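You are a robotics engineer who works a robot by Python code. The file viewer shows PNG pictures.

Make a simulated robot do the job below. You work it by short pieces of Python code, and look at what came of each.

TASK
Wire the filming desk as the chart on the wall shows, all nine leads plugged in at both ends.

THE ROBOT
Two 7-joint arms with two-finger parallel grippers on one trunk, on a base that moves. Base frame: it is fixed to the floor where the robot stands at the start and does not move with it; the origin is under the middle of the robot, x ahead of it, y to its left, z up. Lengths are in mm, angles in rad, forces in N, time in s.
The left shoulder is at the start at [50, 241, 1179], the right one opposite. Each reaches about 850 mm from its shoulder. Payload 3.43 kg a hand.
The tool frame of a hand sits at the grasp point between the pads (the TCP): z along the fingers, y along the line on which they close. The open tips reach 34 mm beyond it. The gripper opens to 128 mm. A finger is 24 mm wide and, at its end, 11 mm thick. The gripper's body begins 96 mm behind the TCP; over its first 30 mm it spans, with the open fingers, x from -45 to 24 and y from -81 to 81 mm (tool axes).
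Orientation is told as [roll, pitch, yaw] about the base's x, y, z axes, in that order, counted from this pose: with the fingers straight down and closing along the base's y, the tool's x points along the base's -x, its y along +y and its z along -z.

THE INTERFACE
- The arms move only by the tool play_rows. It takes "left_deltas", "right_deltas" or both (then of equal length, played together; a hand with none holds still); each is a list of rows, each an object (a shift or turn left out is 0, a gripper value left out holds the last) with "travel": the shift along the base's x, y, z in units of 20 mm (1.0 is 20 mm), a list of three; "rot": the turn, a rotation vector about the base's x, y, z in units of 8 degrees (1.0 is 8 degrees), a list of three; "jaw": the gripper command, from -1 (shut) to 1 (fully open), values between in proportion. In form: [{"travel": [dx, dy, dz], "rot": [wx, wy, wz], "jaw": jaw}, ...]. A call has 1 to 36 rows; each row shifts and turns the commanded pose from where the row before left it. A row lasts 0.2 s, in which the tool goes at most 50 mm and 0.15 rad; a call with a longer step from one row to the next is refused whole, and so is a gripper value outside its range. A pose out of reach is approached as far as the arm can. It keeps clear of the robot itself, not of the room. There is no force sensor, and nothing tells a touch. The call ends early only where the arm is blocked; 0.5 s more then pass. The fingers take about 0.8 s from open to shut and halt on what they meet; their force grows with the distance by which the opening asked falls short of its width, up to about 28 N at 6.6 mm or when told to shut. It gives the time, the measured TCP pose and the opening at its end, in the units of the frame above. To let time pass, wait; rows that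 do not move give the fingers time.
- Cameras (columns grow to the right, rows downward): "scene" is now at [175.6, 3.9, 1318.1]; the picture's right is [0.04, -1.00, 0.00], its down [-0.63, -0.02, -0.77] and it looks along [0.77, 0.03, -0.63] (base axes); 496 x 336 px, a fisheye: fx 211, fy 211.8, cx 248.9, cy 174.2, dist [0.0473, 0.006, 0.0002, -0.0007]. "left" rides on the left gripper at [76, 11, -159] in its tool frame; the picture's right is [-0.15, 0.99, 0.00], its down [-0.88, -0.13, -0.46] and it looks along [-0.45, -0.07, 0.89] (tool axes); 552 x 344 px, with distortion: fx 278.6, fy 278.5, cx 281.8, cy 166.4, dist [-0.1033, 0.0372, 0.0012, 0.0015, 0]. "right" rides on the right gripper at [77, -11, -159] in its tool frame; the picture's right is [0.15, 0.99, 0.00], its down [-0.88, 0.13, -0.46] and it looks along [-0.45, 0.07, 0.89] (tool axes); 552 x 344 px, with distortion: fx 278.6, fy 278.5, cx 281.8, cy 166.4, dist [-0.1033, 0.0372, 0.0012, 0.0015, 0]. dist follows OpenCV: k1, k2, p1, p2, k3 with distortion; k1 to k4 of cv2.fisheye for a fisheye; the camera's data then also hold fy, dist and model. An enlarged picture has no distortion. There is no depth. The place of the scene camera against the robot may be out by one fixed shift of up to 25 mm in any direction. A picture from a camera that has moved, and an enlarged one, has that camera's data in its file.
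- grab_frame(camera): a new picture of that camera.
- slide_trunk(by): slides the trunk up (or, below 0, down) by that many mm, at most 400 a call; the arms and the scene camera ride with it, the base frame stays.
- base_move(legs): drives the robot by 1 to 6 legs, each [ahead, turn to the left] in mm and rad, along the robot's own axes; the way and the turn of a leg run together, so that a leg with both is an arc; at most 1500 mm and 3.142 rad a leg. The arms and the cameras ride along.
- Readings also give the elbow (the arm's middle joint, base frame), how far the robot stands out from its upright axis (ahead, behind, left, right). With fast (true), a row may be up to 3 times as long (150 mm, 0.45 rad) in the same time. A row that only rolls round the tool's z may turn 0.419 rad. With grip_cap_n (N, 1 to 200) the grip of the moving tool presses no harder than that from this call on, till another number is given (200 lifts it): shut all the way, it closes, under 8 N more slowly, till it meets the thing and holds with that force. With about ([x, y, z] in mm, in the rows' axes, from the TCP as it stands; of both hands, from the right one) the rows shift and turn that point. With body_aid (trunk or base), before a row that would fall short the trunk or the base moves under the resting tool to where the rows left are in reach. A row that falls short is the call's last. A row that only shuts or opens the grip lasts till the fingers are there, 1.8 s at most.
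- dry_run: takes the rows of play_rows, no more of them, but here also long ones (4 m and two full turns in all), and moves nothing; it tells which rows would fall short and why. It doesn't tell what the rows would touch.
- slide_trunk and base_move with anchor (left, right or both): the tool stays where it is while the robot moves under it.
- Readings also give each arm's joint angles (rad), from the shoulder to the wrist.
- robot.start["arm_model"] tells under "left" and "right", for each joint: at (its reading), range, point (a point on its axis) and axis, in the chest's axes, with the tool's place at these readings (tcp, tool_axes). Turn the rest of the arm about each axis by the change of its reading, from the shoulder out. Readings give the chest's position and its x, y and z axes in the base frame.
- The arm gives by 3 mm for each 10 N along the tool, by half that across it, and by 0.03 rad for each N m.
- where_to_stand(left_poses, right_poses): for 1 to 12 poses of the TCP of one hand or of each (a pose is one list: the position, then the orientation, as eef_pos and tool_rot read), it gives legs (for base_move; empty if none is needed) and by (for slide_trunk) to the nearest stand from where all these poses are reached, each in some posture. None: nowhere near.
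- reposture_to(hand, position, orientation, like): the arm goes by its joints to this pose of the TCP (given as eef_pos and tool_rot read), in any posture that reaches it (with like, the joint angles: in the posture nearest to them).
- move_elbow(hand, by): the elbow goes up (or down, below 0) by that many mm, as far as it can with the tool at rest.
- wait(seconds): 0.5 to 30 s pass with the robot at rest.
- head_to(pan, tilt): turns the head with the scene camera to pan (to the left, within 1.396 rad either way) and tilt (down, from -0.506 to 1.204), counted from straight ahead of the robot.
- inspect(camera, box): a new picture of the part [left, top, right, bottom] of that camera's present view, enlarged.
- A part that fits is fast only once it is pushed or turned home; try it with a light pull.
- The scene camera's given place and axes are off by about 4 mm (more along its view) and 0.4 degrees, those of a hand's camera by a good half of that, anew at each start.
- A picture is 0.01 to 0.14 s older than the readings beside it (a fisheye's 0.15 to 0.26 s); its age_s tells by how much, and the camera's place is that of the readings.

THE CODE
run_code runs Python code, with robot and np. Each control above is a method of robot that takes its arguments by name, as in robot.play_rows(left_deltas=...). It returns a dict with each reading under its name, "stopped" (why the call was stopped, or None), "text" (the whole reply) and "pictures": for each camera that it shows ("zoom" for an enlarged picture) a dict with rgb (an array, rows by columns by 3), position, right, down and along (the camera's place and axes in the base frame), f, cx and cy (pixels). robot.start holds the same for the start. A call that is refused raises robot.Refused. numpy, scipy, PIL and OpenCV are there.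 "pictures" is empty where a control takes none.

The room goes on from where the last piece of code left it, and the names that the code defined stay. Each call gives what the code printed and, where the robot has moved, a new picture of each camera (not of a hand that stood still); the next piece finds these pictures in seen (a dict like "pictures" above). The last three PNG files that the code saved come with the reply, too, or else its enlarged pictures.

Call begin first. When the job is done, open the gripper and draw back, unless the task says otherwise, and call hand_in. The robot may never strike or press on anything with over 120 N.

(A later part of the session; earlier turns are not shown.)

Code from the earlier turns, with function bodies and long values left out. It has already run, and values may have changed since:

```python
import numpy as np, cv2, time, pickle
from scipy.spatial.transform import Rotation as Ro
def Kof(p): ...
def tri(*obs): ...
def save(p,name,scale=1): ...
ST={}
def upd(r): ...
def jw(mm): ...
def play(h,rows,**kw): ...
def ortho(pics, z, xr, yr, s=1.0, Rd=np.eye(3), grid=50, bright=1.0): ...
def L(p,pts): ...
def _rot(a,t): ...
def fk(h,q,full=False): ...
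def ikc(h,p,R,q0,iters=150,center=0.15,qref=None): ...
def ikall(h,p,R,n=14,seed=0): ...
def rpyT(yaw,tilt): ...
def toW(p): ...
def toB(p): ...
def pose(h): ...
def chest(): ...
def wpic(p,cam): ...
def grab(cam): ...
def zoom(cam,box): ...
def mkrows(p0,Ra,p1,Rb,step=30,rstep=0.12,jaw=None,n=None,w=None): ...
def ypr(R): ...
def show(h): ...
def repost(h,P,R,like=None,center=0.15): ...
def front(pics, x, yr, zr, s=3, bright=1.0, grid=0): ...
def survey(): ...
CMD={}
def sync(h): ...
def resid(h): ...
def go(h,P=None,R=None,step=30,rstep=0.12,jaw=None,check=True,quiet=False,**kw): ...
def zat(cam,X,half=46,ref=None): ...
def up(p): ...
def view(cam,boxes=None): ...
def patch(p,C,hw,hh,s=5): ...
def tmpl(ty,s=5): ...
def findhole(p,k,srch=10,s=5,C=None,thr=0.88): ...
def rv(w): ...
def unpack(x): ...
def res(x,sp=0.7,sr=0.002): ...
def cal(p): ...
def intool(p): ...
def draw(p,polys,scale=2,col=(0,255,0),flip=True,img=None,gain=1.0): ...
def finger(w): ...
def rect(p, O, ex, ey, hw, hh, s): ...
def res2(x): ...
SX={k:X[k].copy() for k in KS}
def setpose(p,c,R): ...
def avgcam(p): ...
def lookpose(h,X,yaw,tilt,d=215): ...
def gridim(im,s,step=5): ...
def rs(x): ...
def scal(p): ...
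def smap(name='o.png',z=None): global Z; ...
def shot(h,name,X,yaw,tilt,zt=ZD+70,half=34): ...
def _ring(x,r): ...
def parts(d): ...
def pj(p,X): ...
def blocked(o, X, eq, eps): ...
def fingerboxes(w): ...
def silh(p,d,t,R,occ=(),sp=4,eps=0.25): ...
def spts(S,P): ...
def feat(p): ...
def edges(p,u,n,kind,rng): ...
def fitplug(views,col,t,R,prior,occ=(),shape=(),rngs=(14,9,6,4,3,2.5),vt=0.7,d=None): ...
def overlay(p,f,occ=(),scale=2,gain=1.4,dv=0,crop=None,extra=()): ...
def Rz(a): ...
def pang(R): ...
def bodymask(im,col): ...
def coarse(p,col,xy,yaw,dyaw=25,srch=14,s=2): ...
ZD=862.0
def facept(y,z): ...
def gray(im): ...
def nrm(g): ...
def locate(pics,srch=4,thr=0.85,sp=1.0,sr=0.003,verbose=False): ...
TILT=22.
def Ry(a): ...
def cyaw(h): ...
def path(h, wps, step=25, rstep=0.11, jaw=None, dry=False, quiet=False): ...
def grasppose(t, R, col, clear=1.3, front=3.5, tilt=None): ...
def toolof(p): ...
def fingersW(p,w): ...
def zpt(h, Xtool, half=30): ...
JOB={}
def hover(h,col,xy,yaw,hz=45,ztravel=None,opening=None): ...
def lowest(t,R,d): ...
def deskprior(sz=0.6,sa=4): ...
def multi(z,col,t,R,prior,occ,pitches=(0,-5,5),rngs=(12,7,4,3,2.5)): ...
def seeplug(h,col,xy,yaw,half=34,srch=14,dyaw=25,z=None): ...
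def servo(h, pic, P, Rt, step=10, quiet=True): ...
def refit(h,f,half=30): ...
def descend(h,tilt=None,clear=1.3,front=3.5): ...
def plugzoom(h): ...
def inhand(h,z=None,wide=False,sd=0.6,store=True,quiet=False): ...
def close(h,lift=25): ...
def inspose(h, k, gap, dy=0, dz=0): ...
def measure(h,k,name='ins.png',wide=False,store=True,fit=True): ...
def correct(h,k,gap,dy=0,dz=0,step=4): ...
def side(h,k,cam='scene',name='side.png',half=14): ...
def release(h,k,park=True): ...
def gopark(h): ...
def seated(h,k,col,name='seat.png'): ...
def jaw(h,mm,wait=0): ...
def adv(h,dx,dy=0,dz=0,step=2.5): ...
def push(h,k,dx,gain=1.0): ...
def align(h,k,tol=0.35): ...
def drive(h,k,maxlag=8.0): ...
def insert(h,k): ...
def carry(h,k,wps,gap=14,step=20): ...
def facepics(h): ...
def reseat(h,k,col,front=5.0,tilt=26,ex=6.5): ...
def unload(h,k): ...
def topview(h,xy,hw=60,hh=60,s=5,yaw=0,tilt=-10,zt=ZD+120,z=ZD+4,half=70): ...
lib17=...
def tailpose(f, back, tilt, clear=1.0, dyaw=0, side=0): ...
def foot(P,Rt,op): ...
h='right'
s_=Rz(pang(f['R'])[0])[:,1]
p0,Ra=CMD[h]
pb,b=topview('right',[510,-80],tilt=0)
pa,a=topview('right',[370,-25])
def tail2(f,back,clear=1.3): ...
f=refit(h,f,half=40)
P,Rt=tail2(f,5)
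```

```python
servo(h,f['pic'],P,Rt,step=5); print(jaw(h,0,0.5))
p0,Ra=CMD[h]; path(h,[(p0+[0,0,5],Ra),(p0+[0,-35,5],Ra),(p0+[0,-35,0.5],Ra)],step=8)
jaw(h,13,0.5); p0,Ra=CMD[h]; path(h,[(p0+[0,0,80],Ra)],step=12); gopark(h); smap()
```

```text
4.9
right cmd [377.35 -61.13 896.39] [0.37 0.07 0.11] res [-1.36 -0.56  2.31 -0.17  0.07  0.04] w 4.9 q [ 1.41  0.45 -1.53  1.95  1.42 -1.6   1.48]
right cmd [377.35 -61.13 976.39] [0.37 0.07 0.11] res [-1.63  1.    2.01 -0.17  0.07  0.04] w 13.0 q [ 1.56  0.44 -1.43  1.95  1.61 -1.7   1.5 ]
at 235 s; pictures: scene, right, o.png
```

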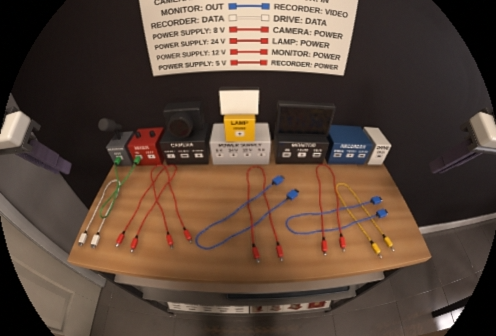

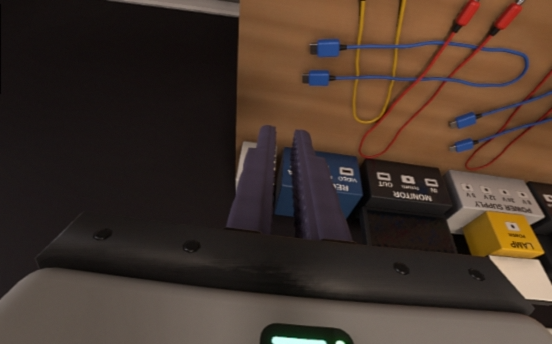

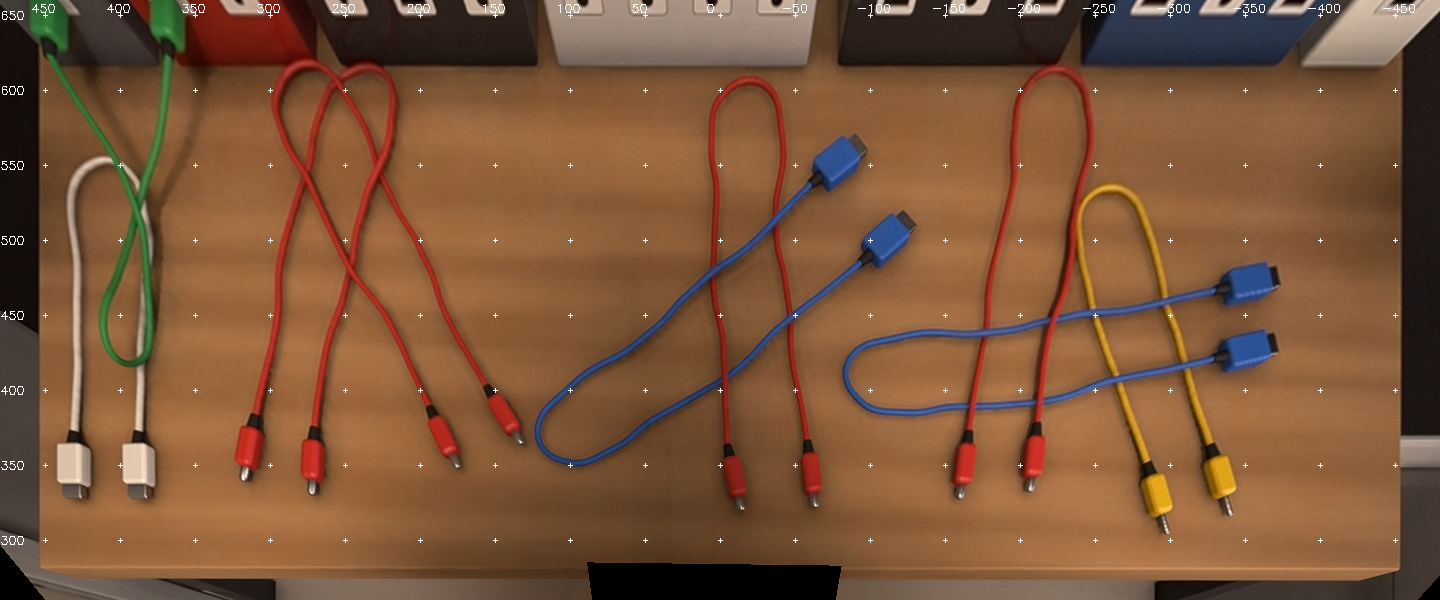

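```python
lib12b=r'''
def descend(h,tilt=None,clear=1.2,front=4.3):
    J=JOB[h]; f=J['f']; col=J['col']
    if tilt is None: tilt=TILT+np.clip(pang(f['R'])[1],-6,0)*0.7
    P,Rt=grasppose(f['t'],f['R'],col,tilt=tilt,front=front); servo(h,f['pic'],P+[0,0,14],Rt)
    f=refit(h,f,32)
    for i in range(3):
        P,Rt=grasppose(f['t'],f['R'],col,clear,front,tilt); P[2]+=0.5*(lowest(f['t'],f['R'],f['d'])-ZD); servo(h,f['pic'],P,Rt,step=5)
        f=refit(h,f,32); tp,tR=toolof(f['pic']); P,Rt=grasppose(f['t'],f['R'],col,clear,front,tilt); P[2]+=0.5*(lowest(f['t'],f['R'],f['d'])-ZD)
        e=(tp-P)@Rz(pang(f['R'])[0])
        if abs(e[0])<1.0 and abs(e[1])<1.6 and e[2]<1.0: break
    print('grasp error along,side,up',e,'corner over plug bottom',round((tp+tR@[12,0,34])[2]-lowest(f['t'],f['R'],f['d']),2),'res',resid(h))
    J['f']=f; J['t0']=(f['t']-tp)@tR; J['R0']=tR.T@f['R']; print('in tool',J['t0'],pang(rpyT(0,TILT)@J['R0']))
    save(overlay(f['pic'],f,f['occ'],scale=1.3),'low.png')
'''
open('lib12b.py','w').write(lib12b); exec(lib12b)
f=hover('right','blue',[500,-106],-51)
if f['inl']>0.6: descend('right'); close('right')
```

```text
right cmd [491.28 -95.23 944.32] [-51.  22.   0.] res [-1.6  -0.34  0.28  0.05 -0.16 -0.15] w 31.9 q [ 1.63  0.29 -1.67  1.66  1.31 -1.72  2.23]
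plug blue score 0.89 [ 509.4  -119.22  867.25] [-48.63  -0.78   0.04] inl 0.84 med 0.24
plug blue score 0.87 [ 509.19 -120.74  867.5 ] [-48.66  -1.    -0.43] inl 0.84 med 0.21
plug blue score 0.83 [ 509.18 -119.13  867.66] [-48.55  -0.68  -0.26] inl 0.82 med 0.34
plug blue score 0.83 [ 508.83 -119.62  868.02] [-48.67  -0.52  -0.35] inl 0.85 med 0.3
grasp error along,side,up [ 0.57 -0.29 -0.02] corner over plug bottom 0.94 res [-1.87 -0.76  1.3   0.2  -0.29 -0.11]
in tool [-13.95   0.18  39.25] [-0.08  0.05 -0.48]
in hand [-14.39  -0.54  39.54] [-0.77  0.5  -0.7 ] slip [ 0.52 -0.3  -0.24] inl 0.73 med 0.55 w 18.7
at 244 s; pictures: scene, right, hover.png, low.png, held.png
```

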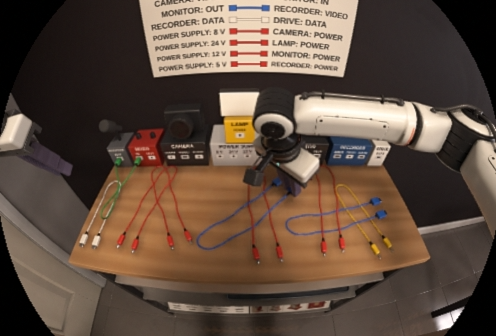

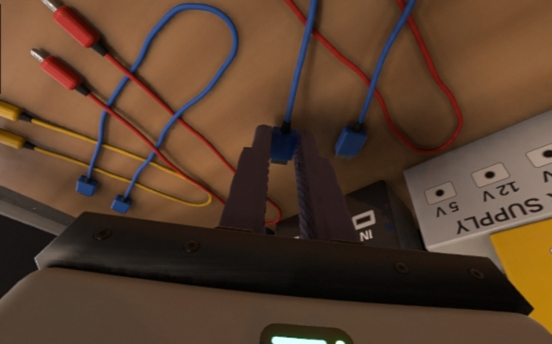

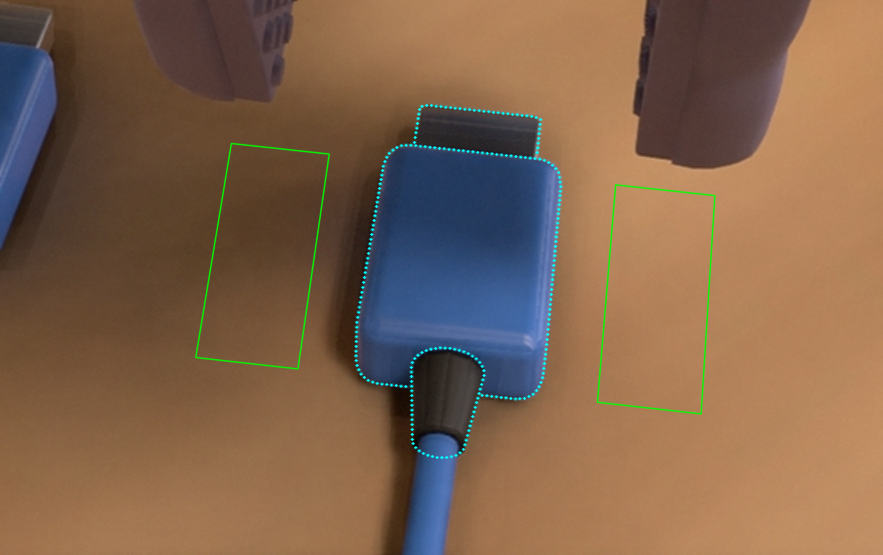

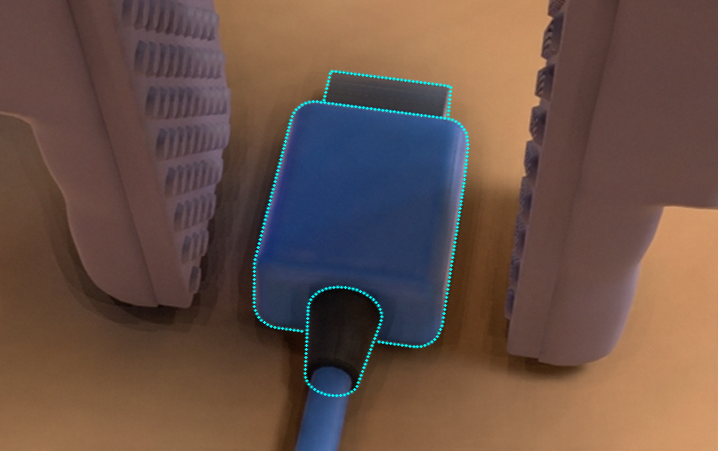

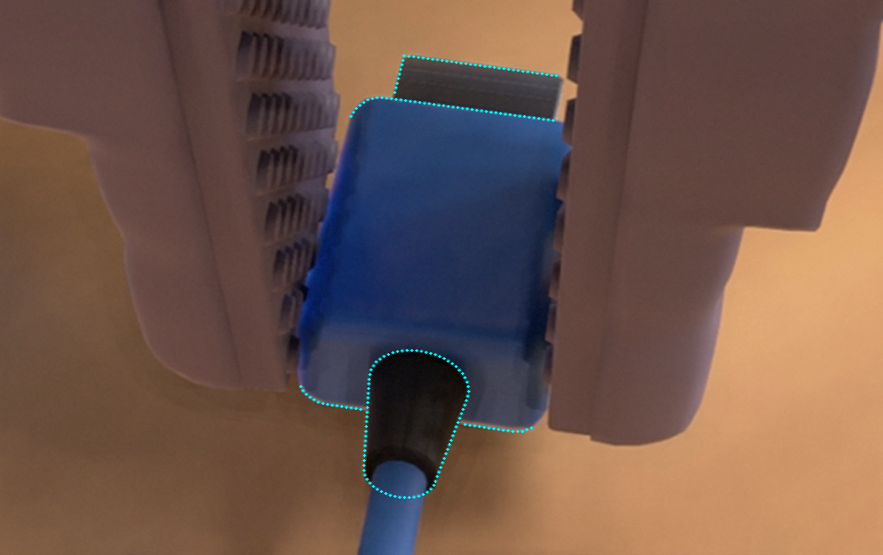

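```python
carry('right','mon_in',[([520,-105,945],-25,TILT)]); print(align('right','mon_in'))
```

```text
right cmd [ 571.63 -108.6   932.11] [ 0.59 21.51  0.76] res [-1.32  0.49 -0.11 -0.01 -0.03  0.39] w 18.7 q [ 1.59  0.48 -1.68  1.59  1.24 -1.29  1.15]
mon_in: tip [-14.79   0.32  -0.49] ang [0.44 0.8  0.41] body [-23.78   0.25  -0.61] | hand [-14.5   -0.4   39.58] p1.2 inl 0.80 med 0.37 | loc 38 0.02 | lag [-0.97  0.1  -0.67]
mon_in: tip [-4.55  0.31  0.9 ] ang [ 0.21 -0.02  0.6 ] body [-13.55   0.28   0.91] | hand [-14.53  -0.24  39.68] p1.2 inl 0.74 med 0.34 | loc 38 0.03 | lag [-2.02  0.01  0.37]
mon_in: tip [-1.27 -0.12 -0.54] ang [-0.59 -0.13 -0.77] body [-10.27  -0.03  -0.52] | hand [-14.5   -0.42  39.58] p1.2 inl 0.70 med 0.36 | loc 38 0.03 | lag [-1.37  0.55 -0.19]
mon_in: tip [-0.98 -0.66  1.19] ang [0.28 1.5  0.04] body [-9.98 -0.71  0.96] | hand [-14.74  -0.37  39.39] p2.5 inl 0.79 med 0.38 | loc 38 0.03 | lag [-0.81 -0.28  0.41]
mon_in: tip [-2.12  0.28  0.42] ang [-0.16  0.13  0.28] body [-11.12   0.31   0.4 ] | hand [-14.71  -0.34  39.17] p2.6 inl 0.68 med 0.48 | loc 38 0.03 | lag [-1.03  0.03  0.61]
mon_in: tip [-2.26 -0.17  0.2 ] ang [-0.15  0.16  0.21] body [-11.26  -0.15   0.18] | hand [-14.71  -0.35  39.19] p2.6 inl 0.73 med 0.46 | loc 38 0.03 | lag [-1.21 -0.18  0.73]
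True
at 250 s; pictures: scene, right, ins.png
```

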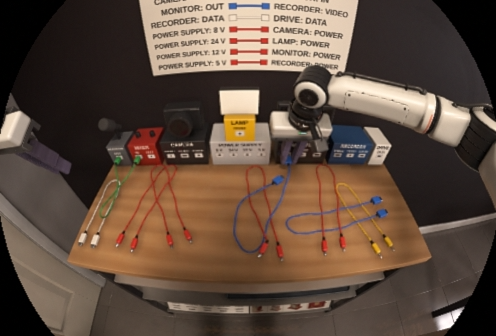

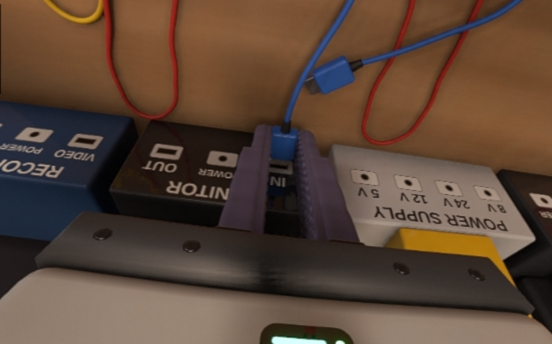

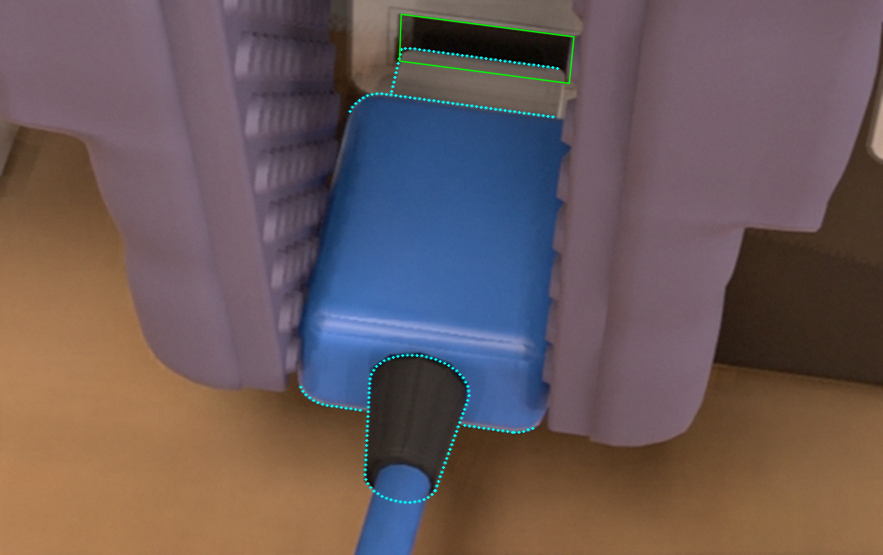

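```python
path('left',[([470,200,1020],-30,40),([520,60,960],-60,50)],jaw=1)
measure('right','mon_in'); side('right','mon_in',cam='left',half=28)
```

```text
left cmd [520.  60. 960.] [-60.  50.  -0.] res [ 1.01 -0.42  1.5  -0.04 -0.19  0.14] w 127.4 q [ 1.8   0.81 -2.07  1.92  1.57 -0.33  0.06]
mon_in: tip [-2.47  0.03  0.04] ang [-0.03  0.2   0.19] body [-11.47   0.04   0.01] | hand [-14.73  -0.29  39.21] p2.7 inl 0.73 med 0.37 | loc 37 0.03 | lag [-1.43 -0.07  0.57]
loc n 33 med 0.034 d [-0.61 -0.84  0.57] [-0.05 -0.01 -0.08]
side view moves it by [ 0.92  0.1  -0.94] ang [ 0.27 -0.54  0.04] inl 0.83 med 0.29 n 65
at 254 s; pictures: scene, left, ins.png, side.png
```

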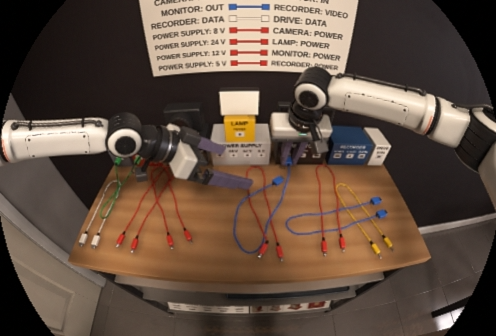

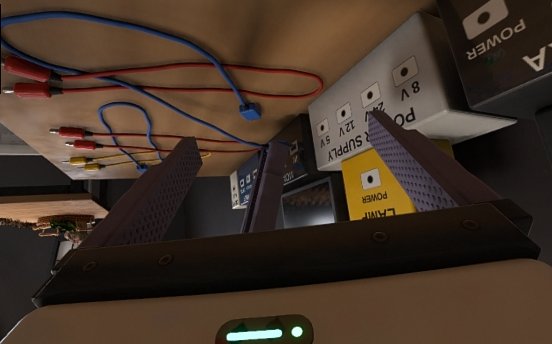

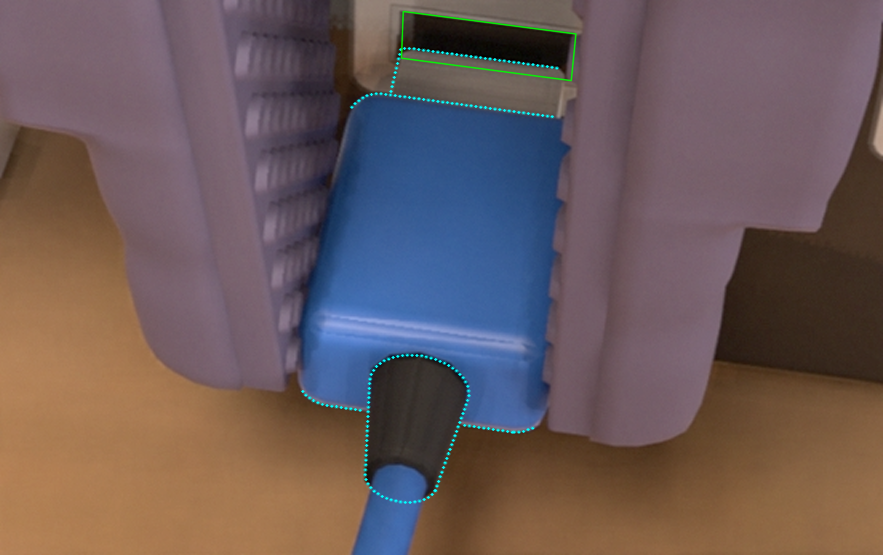

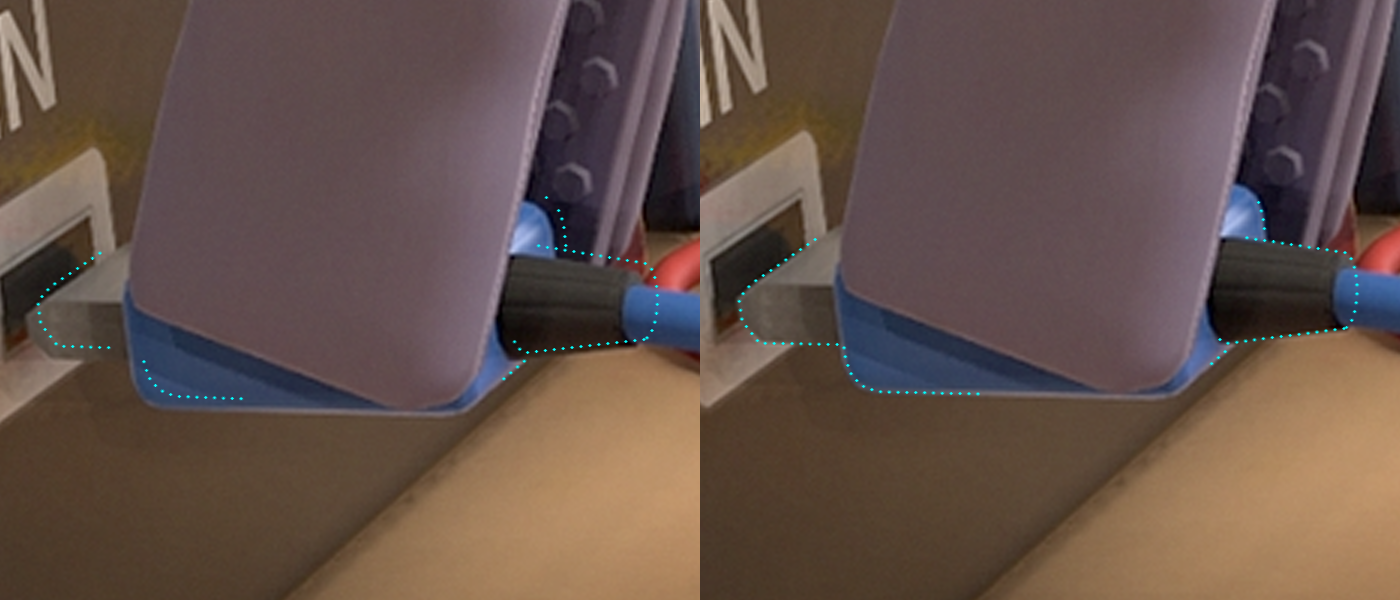

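```python
s=open('lib13.py').read().replace("J=JOB[h]; col=J['col']; z=plugzoom","J=JOB[h]; sd=J.get('sd',sd); col=J['col']; z=plugzoom"); open('lib13.py','w').write(s); exec(s)
lib15=r'''
def side(h,k,cam='scene',name='side.png',half=None,use=True):
    J=JOB[h]; S=SX[k]; half=(14 if cam=='scene' else 28) if half is None else half
    cf=scal if cam=='scene' else avgcam
    zw=J['zw']; tp,tR=toolof(zw); f=J['fh']; t=tp+tR@f['t']; R=tR@f['R']; occ=fingersW(zw,ST[h+'_gripper_width'])
    g=cf(grab(cam)); z=cf(zat(cam,t-[8,0,0],half,g)); w=cf(zat(cam,S+[0,0,10],half*2.5,g))
    L=locate([z,w],sp=1.0,sr=0.003,srch=5,thr=0.8); z=setpose(z,L[0],L[1])
    vd=t-zw['position']; vd/=np.linalg.norm(vd)
    def prior(tt,RR,d):
        e=tt-t; a=e@vd; return np.r_[a/1.5,(e-a*vd)/0.12,Ro.from_matrix(RR@R.T).as_rotvec()/0.008]
    f2=None
    for s_ in(0,1.2,-1.2):
        f1=fitplug([z],f['col'],t+vd*s_,R,prior,occ,rngs=(4,3,2,2)); f1['sc']=f1['inl']-0.3*f1['med']
        if f2 is None or f1['sc']>f2['sc']: f2=f1
    print('side view: loc',L[2],round(L[3],2),'moves it by',f2['t']-t,'ang',pang(f2['R']),'inl',round(f2['inl'],2),'med',round(f2['med'],2),'n',f2['n'])
    if name: save(np.hstack([overlay(z,dict(f,t=t,R=R),occ,scale=2,crop=(560,400)),overlay(z,f2,occ,scale=2,crop=(560,400))]),name)
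    if use and f2['inl']>0.45 and f2['n']>25:
        J['t0']=J['t1']=(f2['t']-tp)@tR; J['R0']=J['R1']=tR.T@f2['R']; J['sd']=0.06; return True
    return False
'''
open('lib15.py','w').write(lib15); exec(lib15)
side('right','mon_in',cam='left'); measure('right','mon_in')
def align(h,k,tol=0.35,first=True):
    J=JOB[h]
    if first: correct(h,k,3.5); measure(h,k)
    correct(h,k,2.2); e,a=measure(h,k)
    for i in range(5):
        if np.abs(e[1:]).max()<tol and np.abs(a).max()<0.9: break
        if np.abs(a).max()>=0.9: correct(h,k,2.2)
        else: adv(h,0,-0.8*e[1],-0.8*e[2])
        e,a=measure(h,k)
    J['lag0']=J['lag'].copy(); J['Roff']=CMD[h][1]@toolof(J['zw'])[1].T
    return np.abs(e[1:]).max()<0.6 and J['fh']['inl']>0.45
if align('right','mon_in',first=False): print(drive('right','mon_in'))
```

```text
side view: loc 33 0.03 moves it by [ 0.93  0.1  -0.95] ang [ 0.25 -0.58  0.05] inl 0.86 med 0.26 n 65
mon_in: tip [-1.74  0.14 -0.67] ang [-0.    0.6   0.32] body [-10.74   0.14  -0.77] | hand [-15.15  -0.2   40.18] p3.1 inl 0.78 med 0.44 | loc 37 0.03 | lag [-1.43 -0.07  0.57]
mon_in: tip [-1.69 -0.31 -0.4 ] ang [-0.18  0.05  0.26] body [-10.69  -0.28  -0.4 ] | hand [-15.15  -0.27  40.2 ] p3.0 inl 0.83 med 0.45 | loc 37 0.03 | lag [-0.97 -0.46  0.14]
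mon_in: tip [-1.61 -0.08 -0.11] ang [-0.15  0.04  0.19] body [-10.61  -0.06  -0.12] | hand [-15.15  -0.28  40.2 ] p3.0 inl 0.80 med 0.43 | loc 37 0.03 | lag [-0.89 -0.49  0.11]
mon_in: tip [1.4  0.26 0.32] ang [-0.06 -0.85  0.15] body [-7.6   0.27  0.46] | hand [-15.07  -0.25  40.39] p2.4 inl 0.87 med 0.21 | loc 36 0.03 | lag [-2.94 -0.17  1.  ]
mon_in: tip [3.71 0.72 0.29] ang [ 0.22 -1.35  0.31] body [-5.29  0.68  0.5 ] | hand [-15.06  -0.09  40.4 ] p2.3 inl 0.86 med 0.26 | loc 35 0.03 | lag [-5.31  0.11  1.33]
mon_in: tip [8.02 0.66 0.27] ang [ 0.58 -1.05  0.06] body [-0.98  0.57  0.44] | hand [-15.09  -0.15  40.36] p2.4 inl 0.88 med 0.26 | loc 36 0.03 | lag [-5.93 -0.04  1.31]
mon_in: tip [8.67 0.6  0.25] ang [ 0.39 -1.17 -0.11] body [-0.32  0.54  0.43] | hand [-15.09  -0.18  40.36] p2.5 inl 0.89 med 0.24 | loc 36 0.03 | lag [-7.05  0.04  1.48]
mon_in: tip [8.7  0.62 0.25] ang [ 0.36 -1.21 -0.1 ] body [-0.3   0.56  0.44] | hand [-15.09  -0.17  40.36] p2.5 inl 0.88 med 0.27 | loc 36 0.02 | lag [-8.63  0.09  1.65]
True
at 258 s; pictures: scene, right, side.png, ins.png
```

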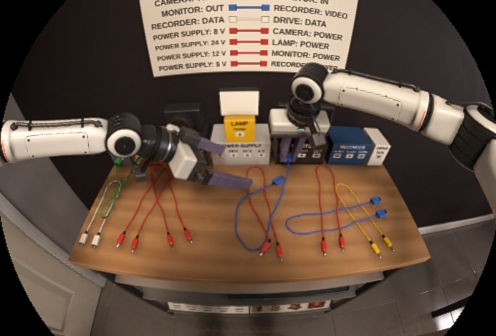

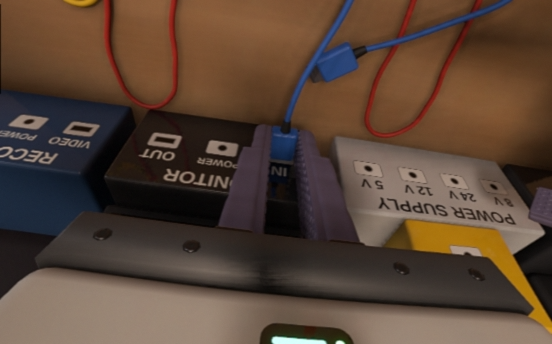

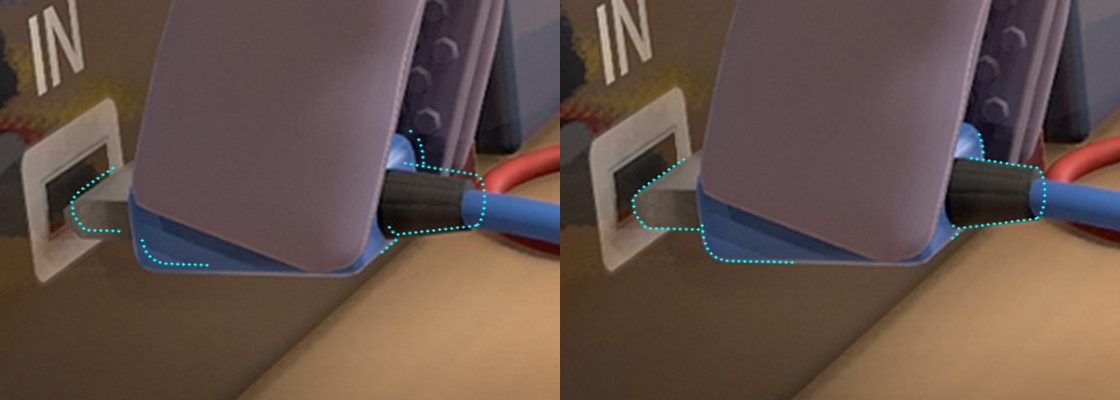

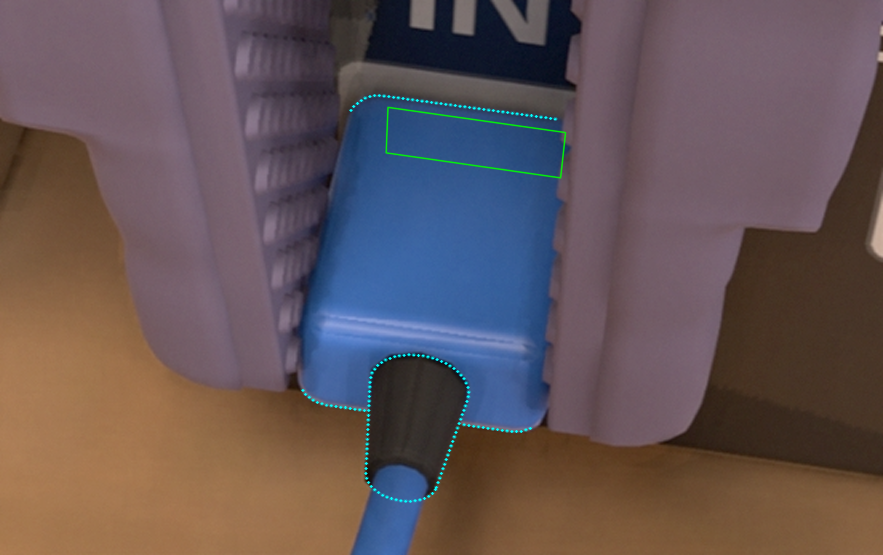

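```python
if unload('right','mon_in'): release('right','mon_in')
z=avgcam(zat('left',SX['mon_in']-[12,0,0],28,avgcam(grab('left')))); save(np.clip(up(z)*1.5,0,255).astype(np.uint8),'a.png',1.4)
path('left',[([470,200,1020],-30,40)],quiet=True); gopark('left'); smap()
```

```text
mon_in: tip [8.7  0.59 0.29] ang [ 0.33 -1.11 -0.45] body [-0.3   0.54  0.47] | hand [-15.09  -0.18  40.36] p2.5 inl 0.88 med 0.24 | loc 36 0.02 | lag [ 0.06 -0.3   0.08]
light pull: holds
SEATED mon_in blue body front vs socket [-0.34  0.29  0.58] [-0.08 -1.09 -1.32] inl 0.72
at 269 s; pictures: scene, right, left, seat.png, a.png, o.png
```

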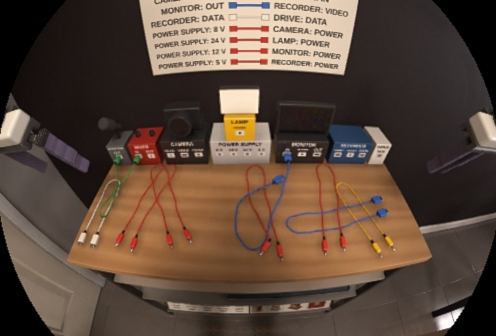

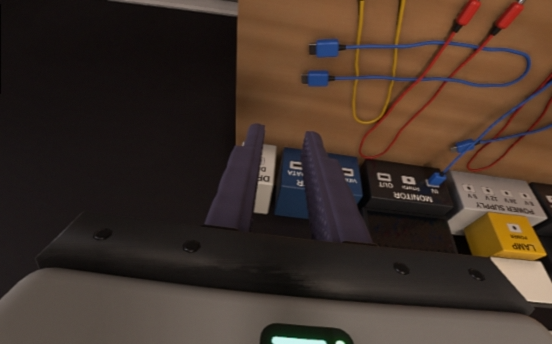

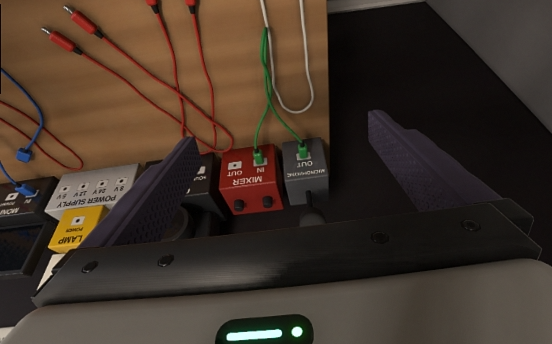

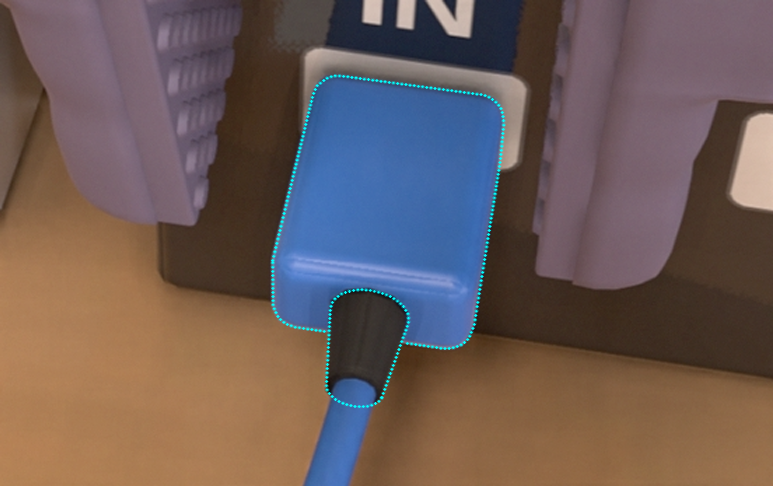

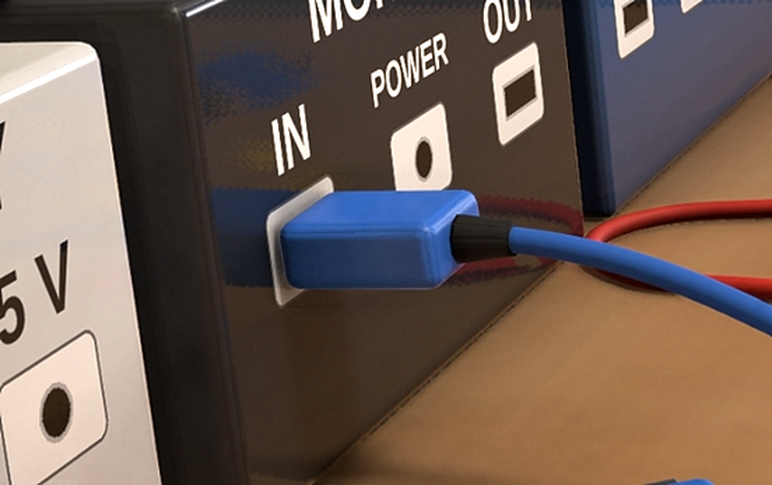

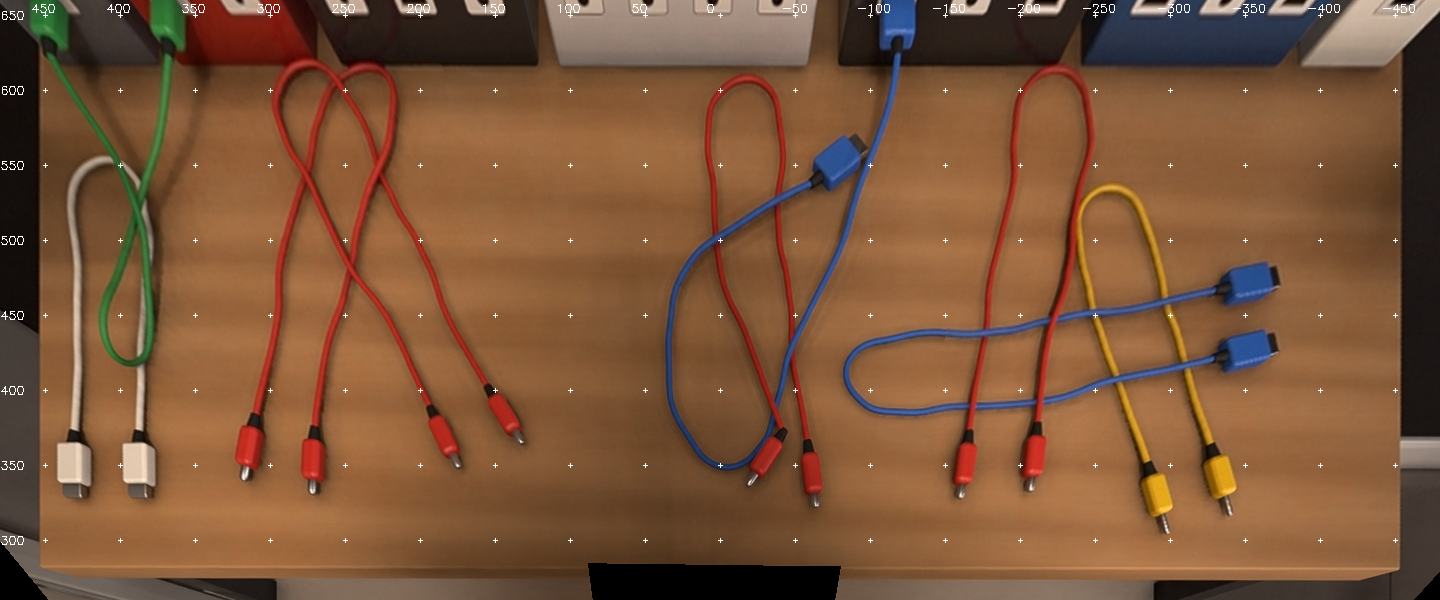

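```python
h='right'
pb,b=topview('right',[540,-70],tilt=0); save(b,'b.png')
f=seeplug(h,'blue',[554,-78],-52,z=pb,srch=5,dyaw=8)
P,Rt=tailpose(f,2.5,-8)
save(overlay(f['pic'],f,f['occ'],extra=foot(P,Rt,11.5),scale=2.2),'hover.png')
```

```text
plug blue score 0.92 [561.88 -89.13 867.05] [-50.86  -1.86  -1.01] inl 0.83 med 0.28
at 272 s; pictures: scene, right, b.png, hover.png
```

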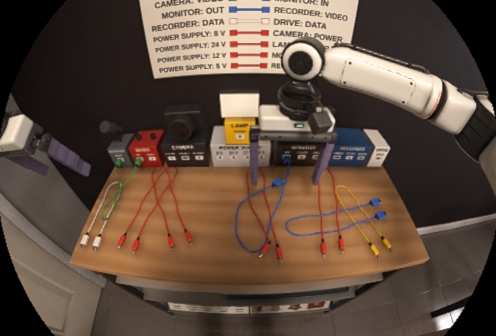

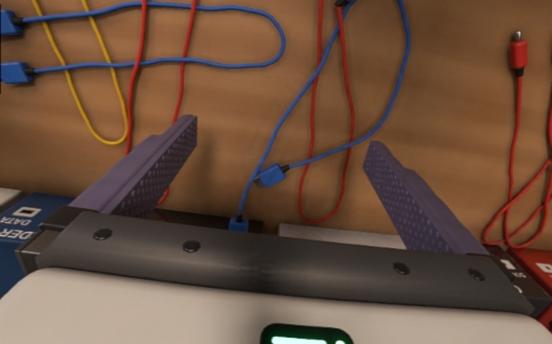

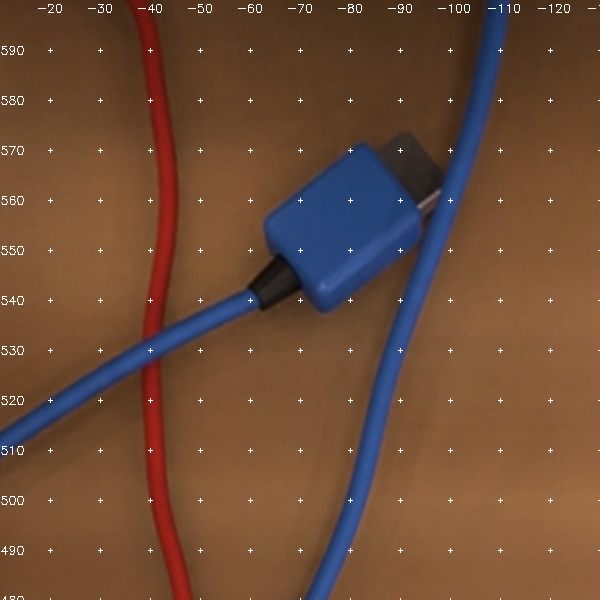

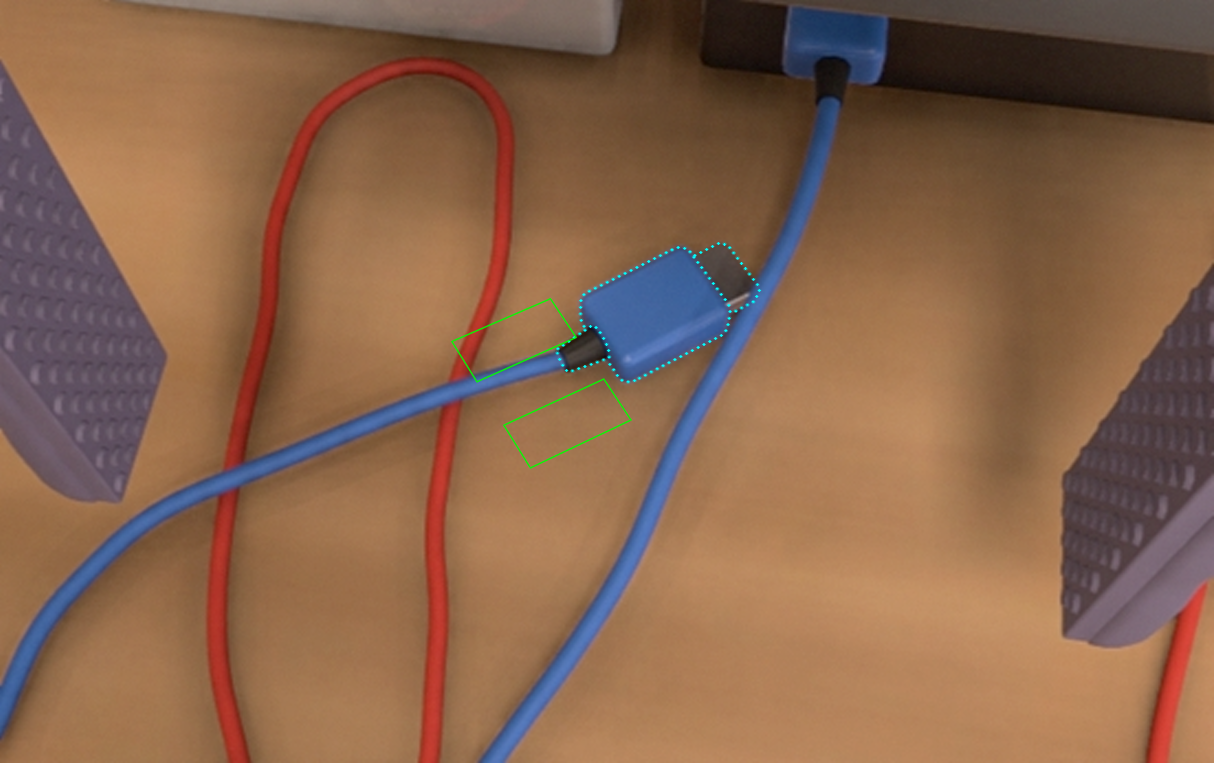

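```python
P,Rt=tailpose(f,3,-6,clear=2.6,dyaw=-6)
path(h,[(P+[-30,0,90],pang(f['R'])[0]-6,0),(P+[0,0,22],Rt)],jaw=jw(13))
f=refit(h,f,half=40); P,Rt=tailpose(f,3,-6,clear=2.6,dyaw=-6); servo(h,f['pic'],P,Rt,step=5)
print(jaw(h,0,0.5)); save(up(zpt(h,[0,0,34],50)),'a.png',1.4)
p0,Ra=CMD[h]
if 3<ST[h+'_gripper_width']<8:
    path(h,[(p0+[-8,12,2],Ra),(p0+[-15,25,25],Ra),([500,30,p0[2]+30],-40,-3),([490,80,p0[2]+25],-15,-3),([490,80,p0[2]+1.5],-15,-6)],step=12)
    jaw(h,14,0.5); p0,Ra=CMD[h]; path(h,[(p0+[-10,-10,80],-15,0)],step=12); gopark(h); smap()
```

```text
right cmd [538.69 -58.75 921.67] [-56.86  -6.     0.  ] res [ 1.17 -0.4   3.63  0.09 -0.01 -0.2 ] w 12.9 q [ 1.56  0.26 -1.62  1.18  1.68 -1.48  1.9 ]
plug blue score 0.66 [562.36 -88.2  868.12] [-51.8    0.29  -2.93] inl 0.84 med 0.17
5.2
right cmd [490.    80.   898.17] [-15.  -6.   0.] res [-1.63  0.35  0.33  0.33 -0.07  0.19] w 5.2 q [ 1.49 -0.14 -1.61  0.94  1.62 -1.52  1.33]
right cmd [480.    70.   978.17] [-15.  -0.   0.] res [-1.18  0.79  2.93 -0.01  0.18  0.11] w 14.1 q [ 1.68 -0.07 -1.58  1.15  1.68 -1.6   1.47]
at 289 s; pictures: scene, right, a.png, o.png
```

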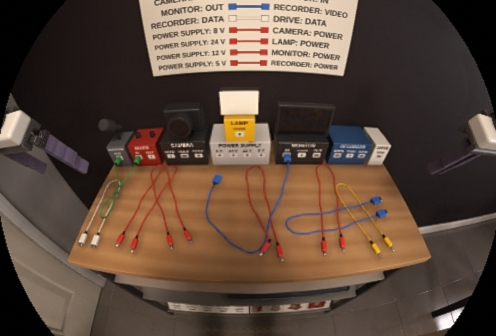

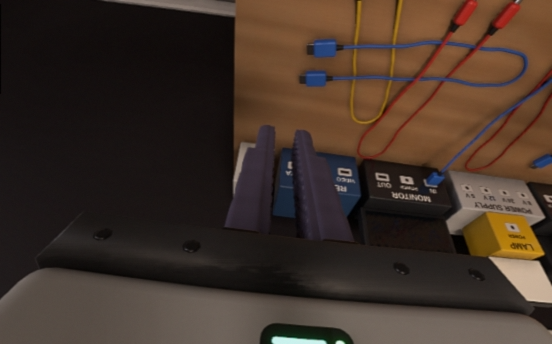

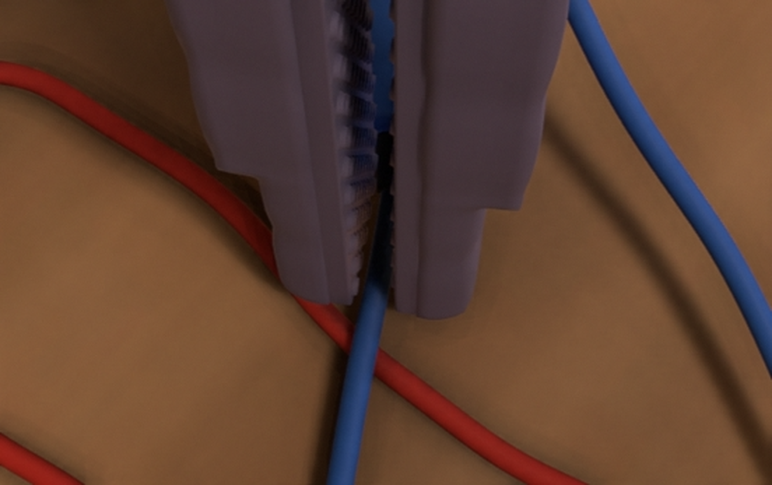

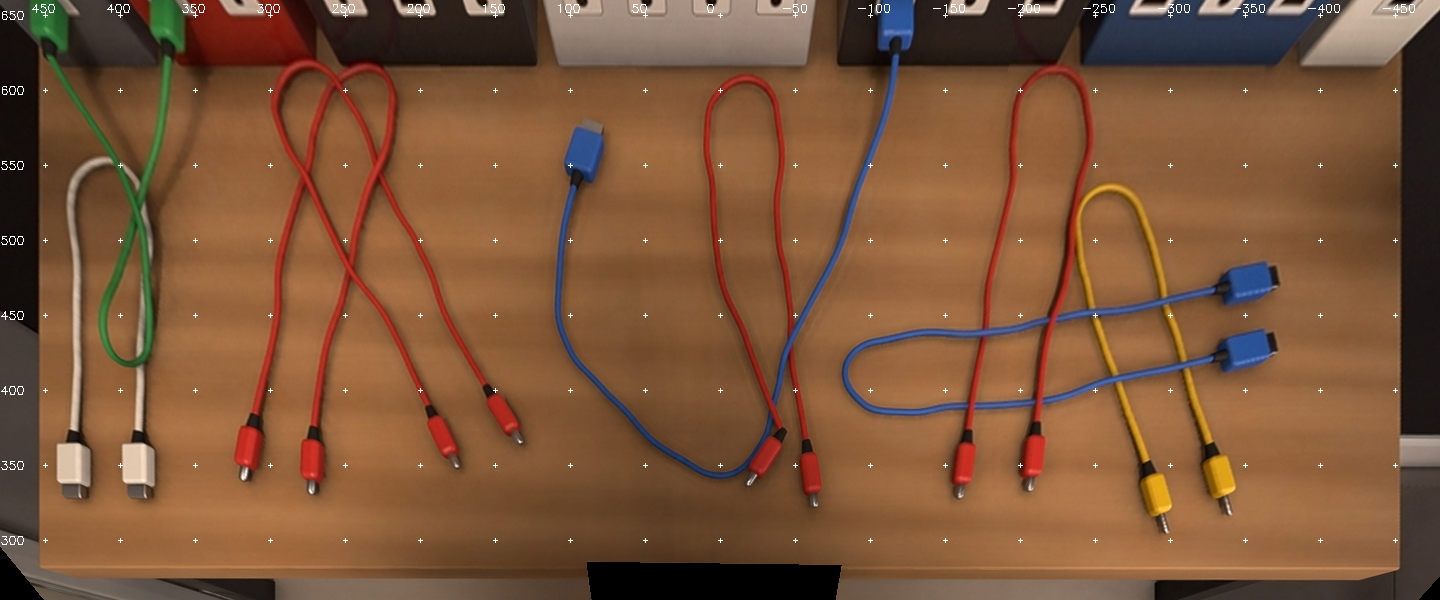

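```python
lib18=r'''
def observer(o,k):
    s=1 if o=='left' else -1; y=SX[k][1]+s*175; z=960 if k!='lamp' else 1010
    y=max(y,30) if o=='left' else min(y,-30)
    path(o,[([460,y+s*80,1030],-s*30,40),([510,y,z],-s*60,50)],jaw=jw(110),step=35,rstep=0.14,quiet=True)
def unobserve(o):
    s=1 if o=='left' else -1; p0=CMD[o][0]; path(o,[([460,p0[1]+s*80,1030],-s*30,40)],step=35,rstep=0.14,quiet=True); gopark(o)
def pick(h,col,xy,yaw,**kw):
    f=hover(h,col,xy,yaw)
    if f['inl']<0.6: raise RuntimeError('poor fit')
    descend(h,**kw); close(h)
def sight(h,k,cam):
    correct(h,k,5); measure(h,k); ok=side(h,k,cam=cam); measure(h,k); return ok
'''
open('lib18.py','w').write(lib18); exec(lib18)
pick('left','blue',[558,90],-14)
carry('left','cam_vid',[([530,140,945],-5,TILT)])
observer('right','cam_vid'); print(sight('left','cam_vid','right'))
```

```text
left cmd [544.55  93.35 944.32] [-14.  22.   0.] res [-0.84  0.89  0.08  0.06  0.46  0.35] w 31.8 q [ 1.9   0.48 -2.03  1.72  1.49 -1.03  1.05]
plug blue score 0.9 [571.52  88.01 866.3 ] [-18.17   0.25  -0.34] inl 0.95 med 0.16
plug blue score 0.85 [571.56  87.06 867.02] [-18.25   0.02   0.11] inl 0.84 med 0.21
plug blue score 0.75 [571.15  87.06 867.72] [-18.16   0.     0.14] inl 0.82 med 0.23
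plug blue score 0.73 [571.58  86.95 867.1 ] [-18.24  -0.02   0.11] inl 0.81 med 0.22
grasp error along,side,up [ 0.81  0.18 -0.02] corner over plug bottom 1.43 res [ 0.28 -1.71  1.53 -0.07  0.23 -0.31]
in tool [-13.48  -0.23  39.76] [-0.02  0.06  0.04]
in hand [-14.89   0.07  40.01] [-0.28  0.21 -0.13] slip [1.4  0.15 0.25] inl 0.77 med 0.26 w 18.7
left cmd [570.34 190.15 932.22] [ 0.32 21.79  0.14] res [-0.75 -2.14 -1.72 -0.03  0.24 -0.15] w 18.7 q [ 1.88  0.64 -2.08  1.69  1.43 -1.04  1.12]
cam_vid: tip [-15.41  -1.88  -0.33] ang [-0.06 -0.13  0.07] body [-24.41  -1.87  -0.31] | hand [-14.74   0.06  39.63] p0.2 inl 0.74 med 0.28 | loc 33 0.03 | lag [-1.05 -1.92 -0.53]
cam_vid: tip [-4.55 -0.37  1.25] ang [-0.01  0.15  0.05] body [-13.55  -0.37   1.22] | hand [-14.89   0.08  40.02] p0.4 inl 0.72 med 0.37 | loc 32 0.02 | lag [-0.88 -2.27  1.  ]
side view: loc 36 0.03 moves it by [ 0.52 -0.03 -0.56] ang [ 0.02 -0.27  0.09] inl 0.85 med 0.45 n 62
cam_vid: tip [-4.11 -0.41  0.85] ang [0.   0.38 0.06] body [-13.11  -0.41   0.79] | hand [-15.14   0.03  40.59] p0.6 inl 0.71 med 0.33 | loc 32 0.02 | lag [-0.88 -2.27  1.  ]
True
at 303 s; pictures: scene, right, left, held.png, side.png, ins.png
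```

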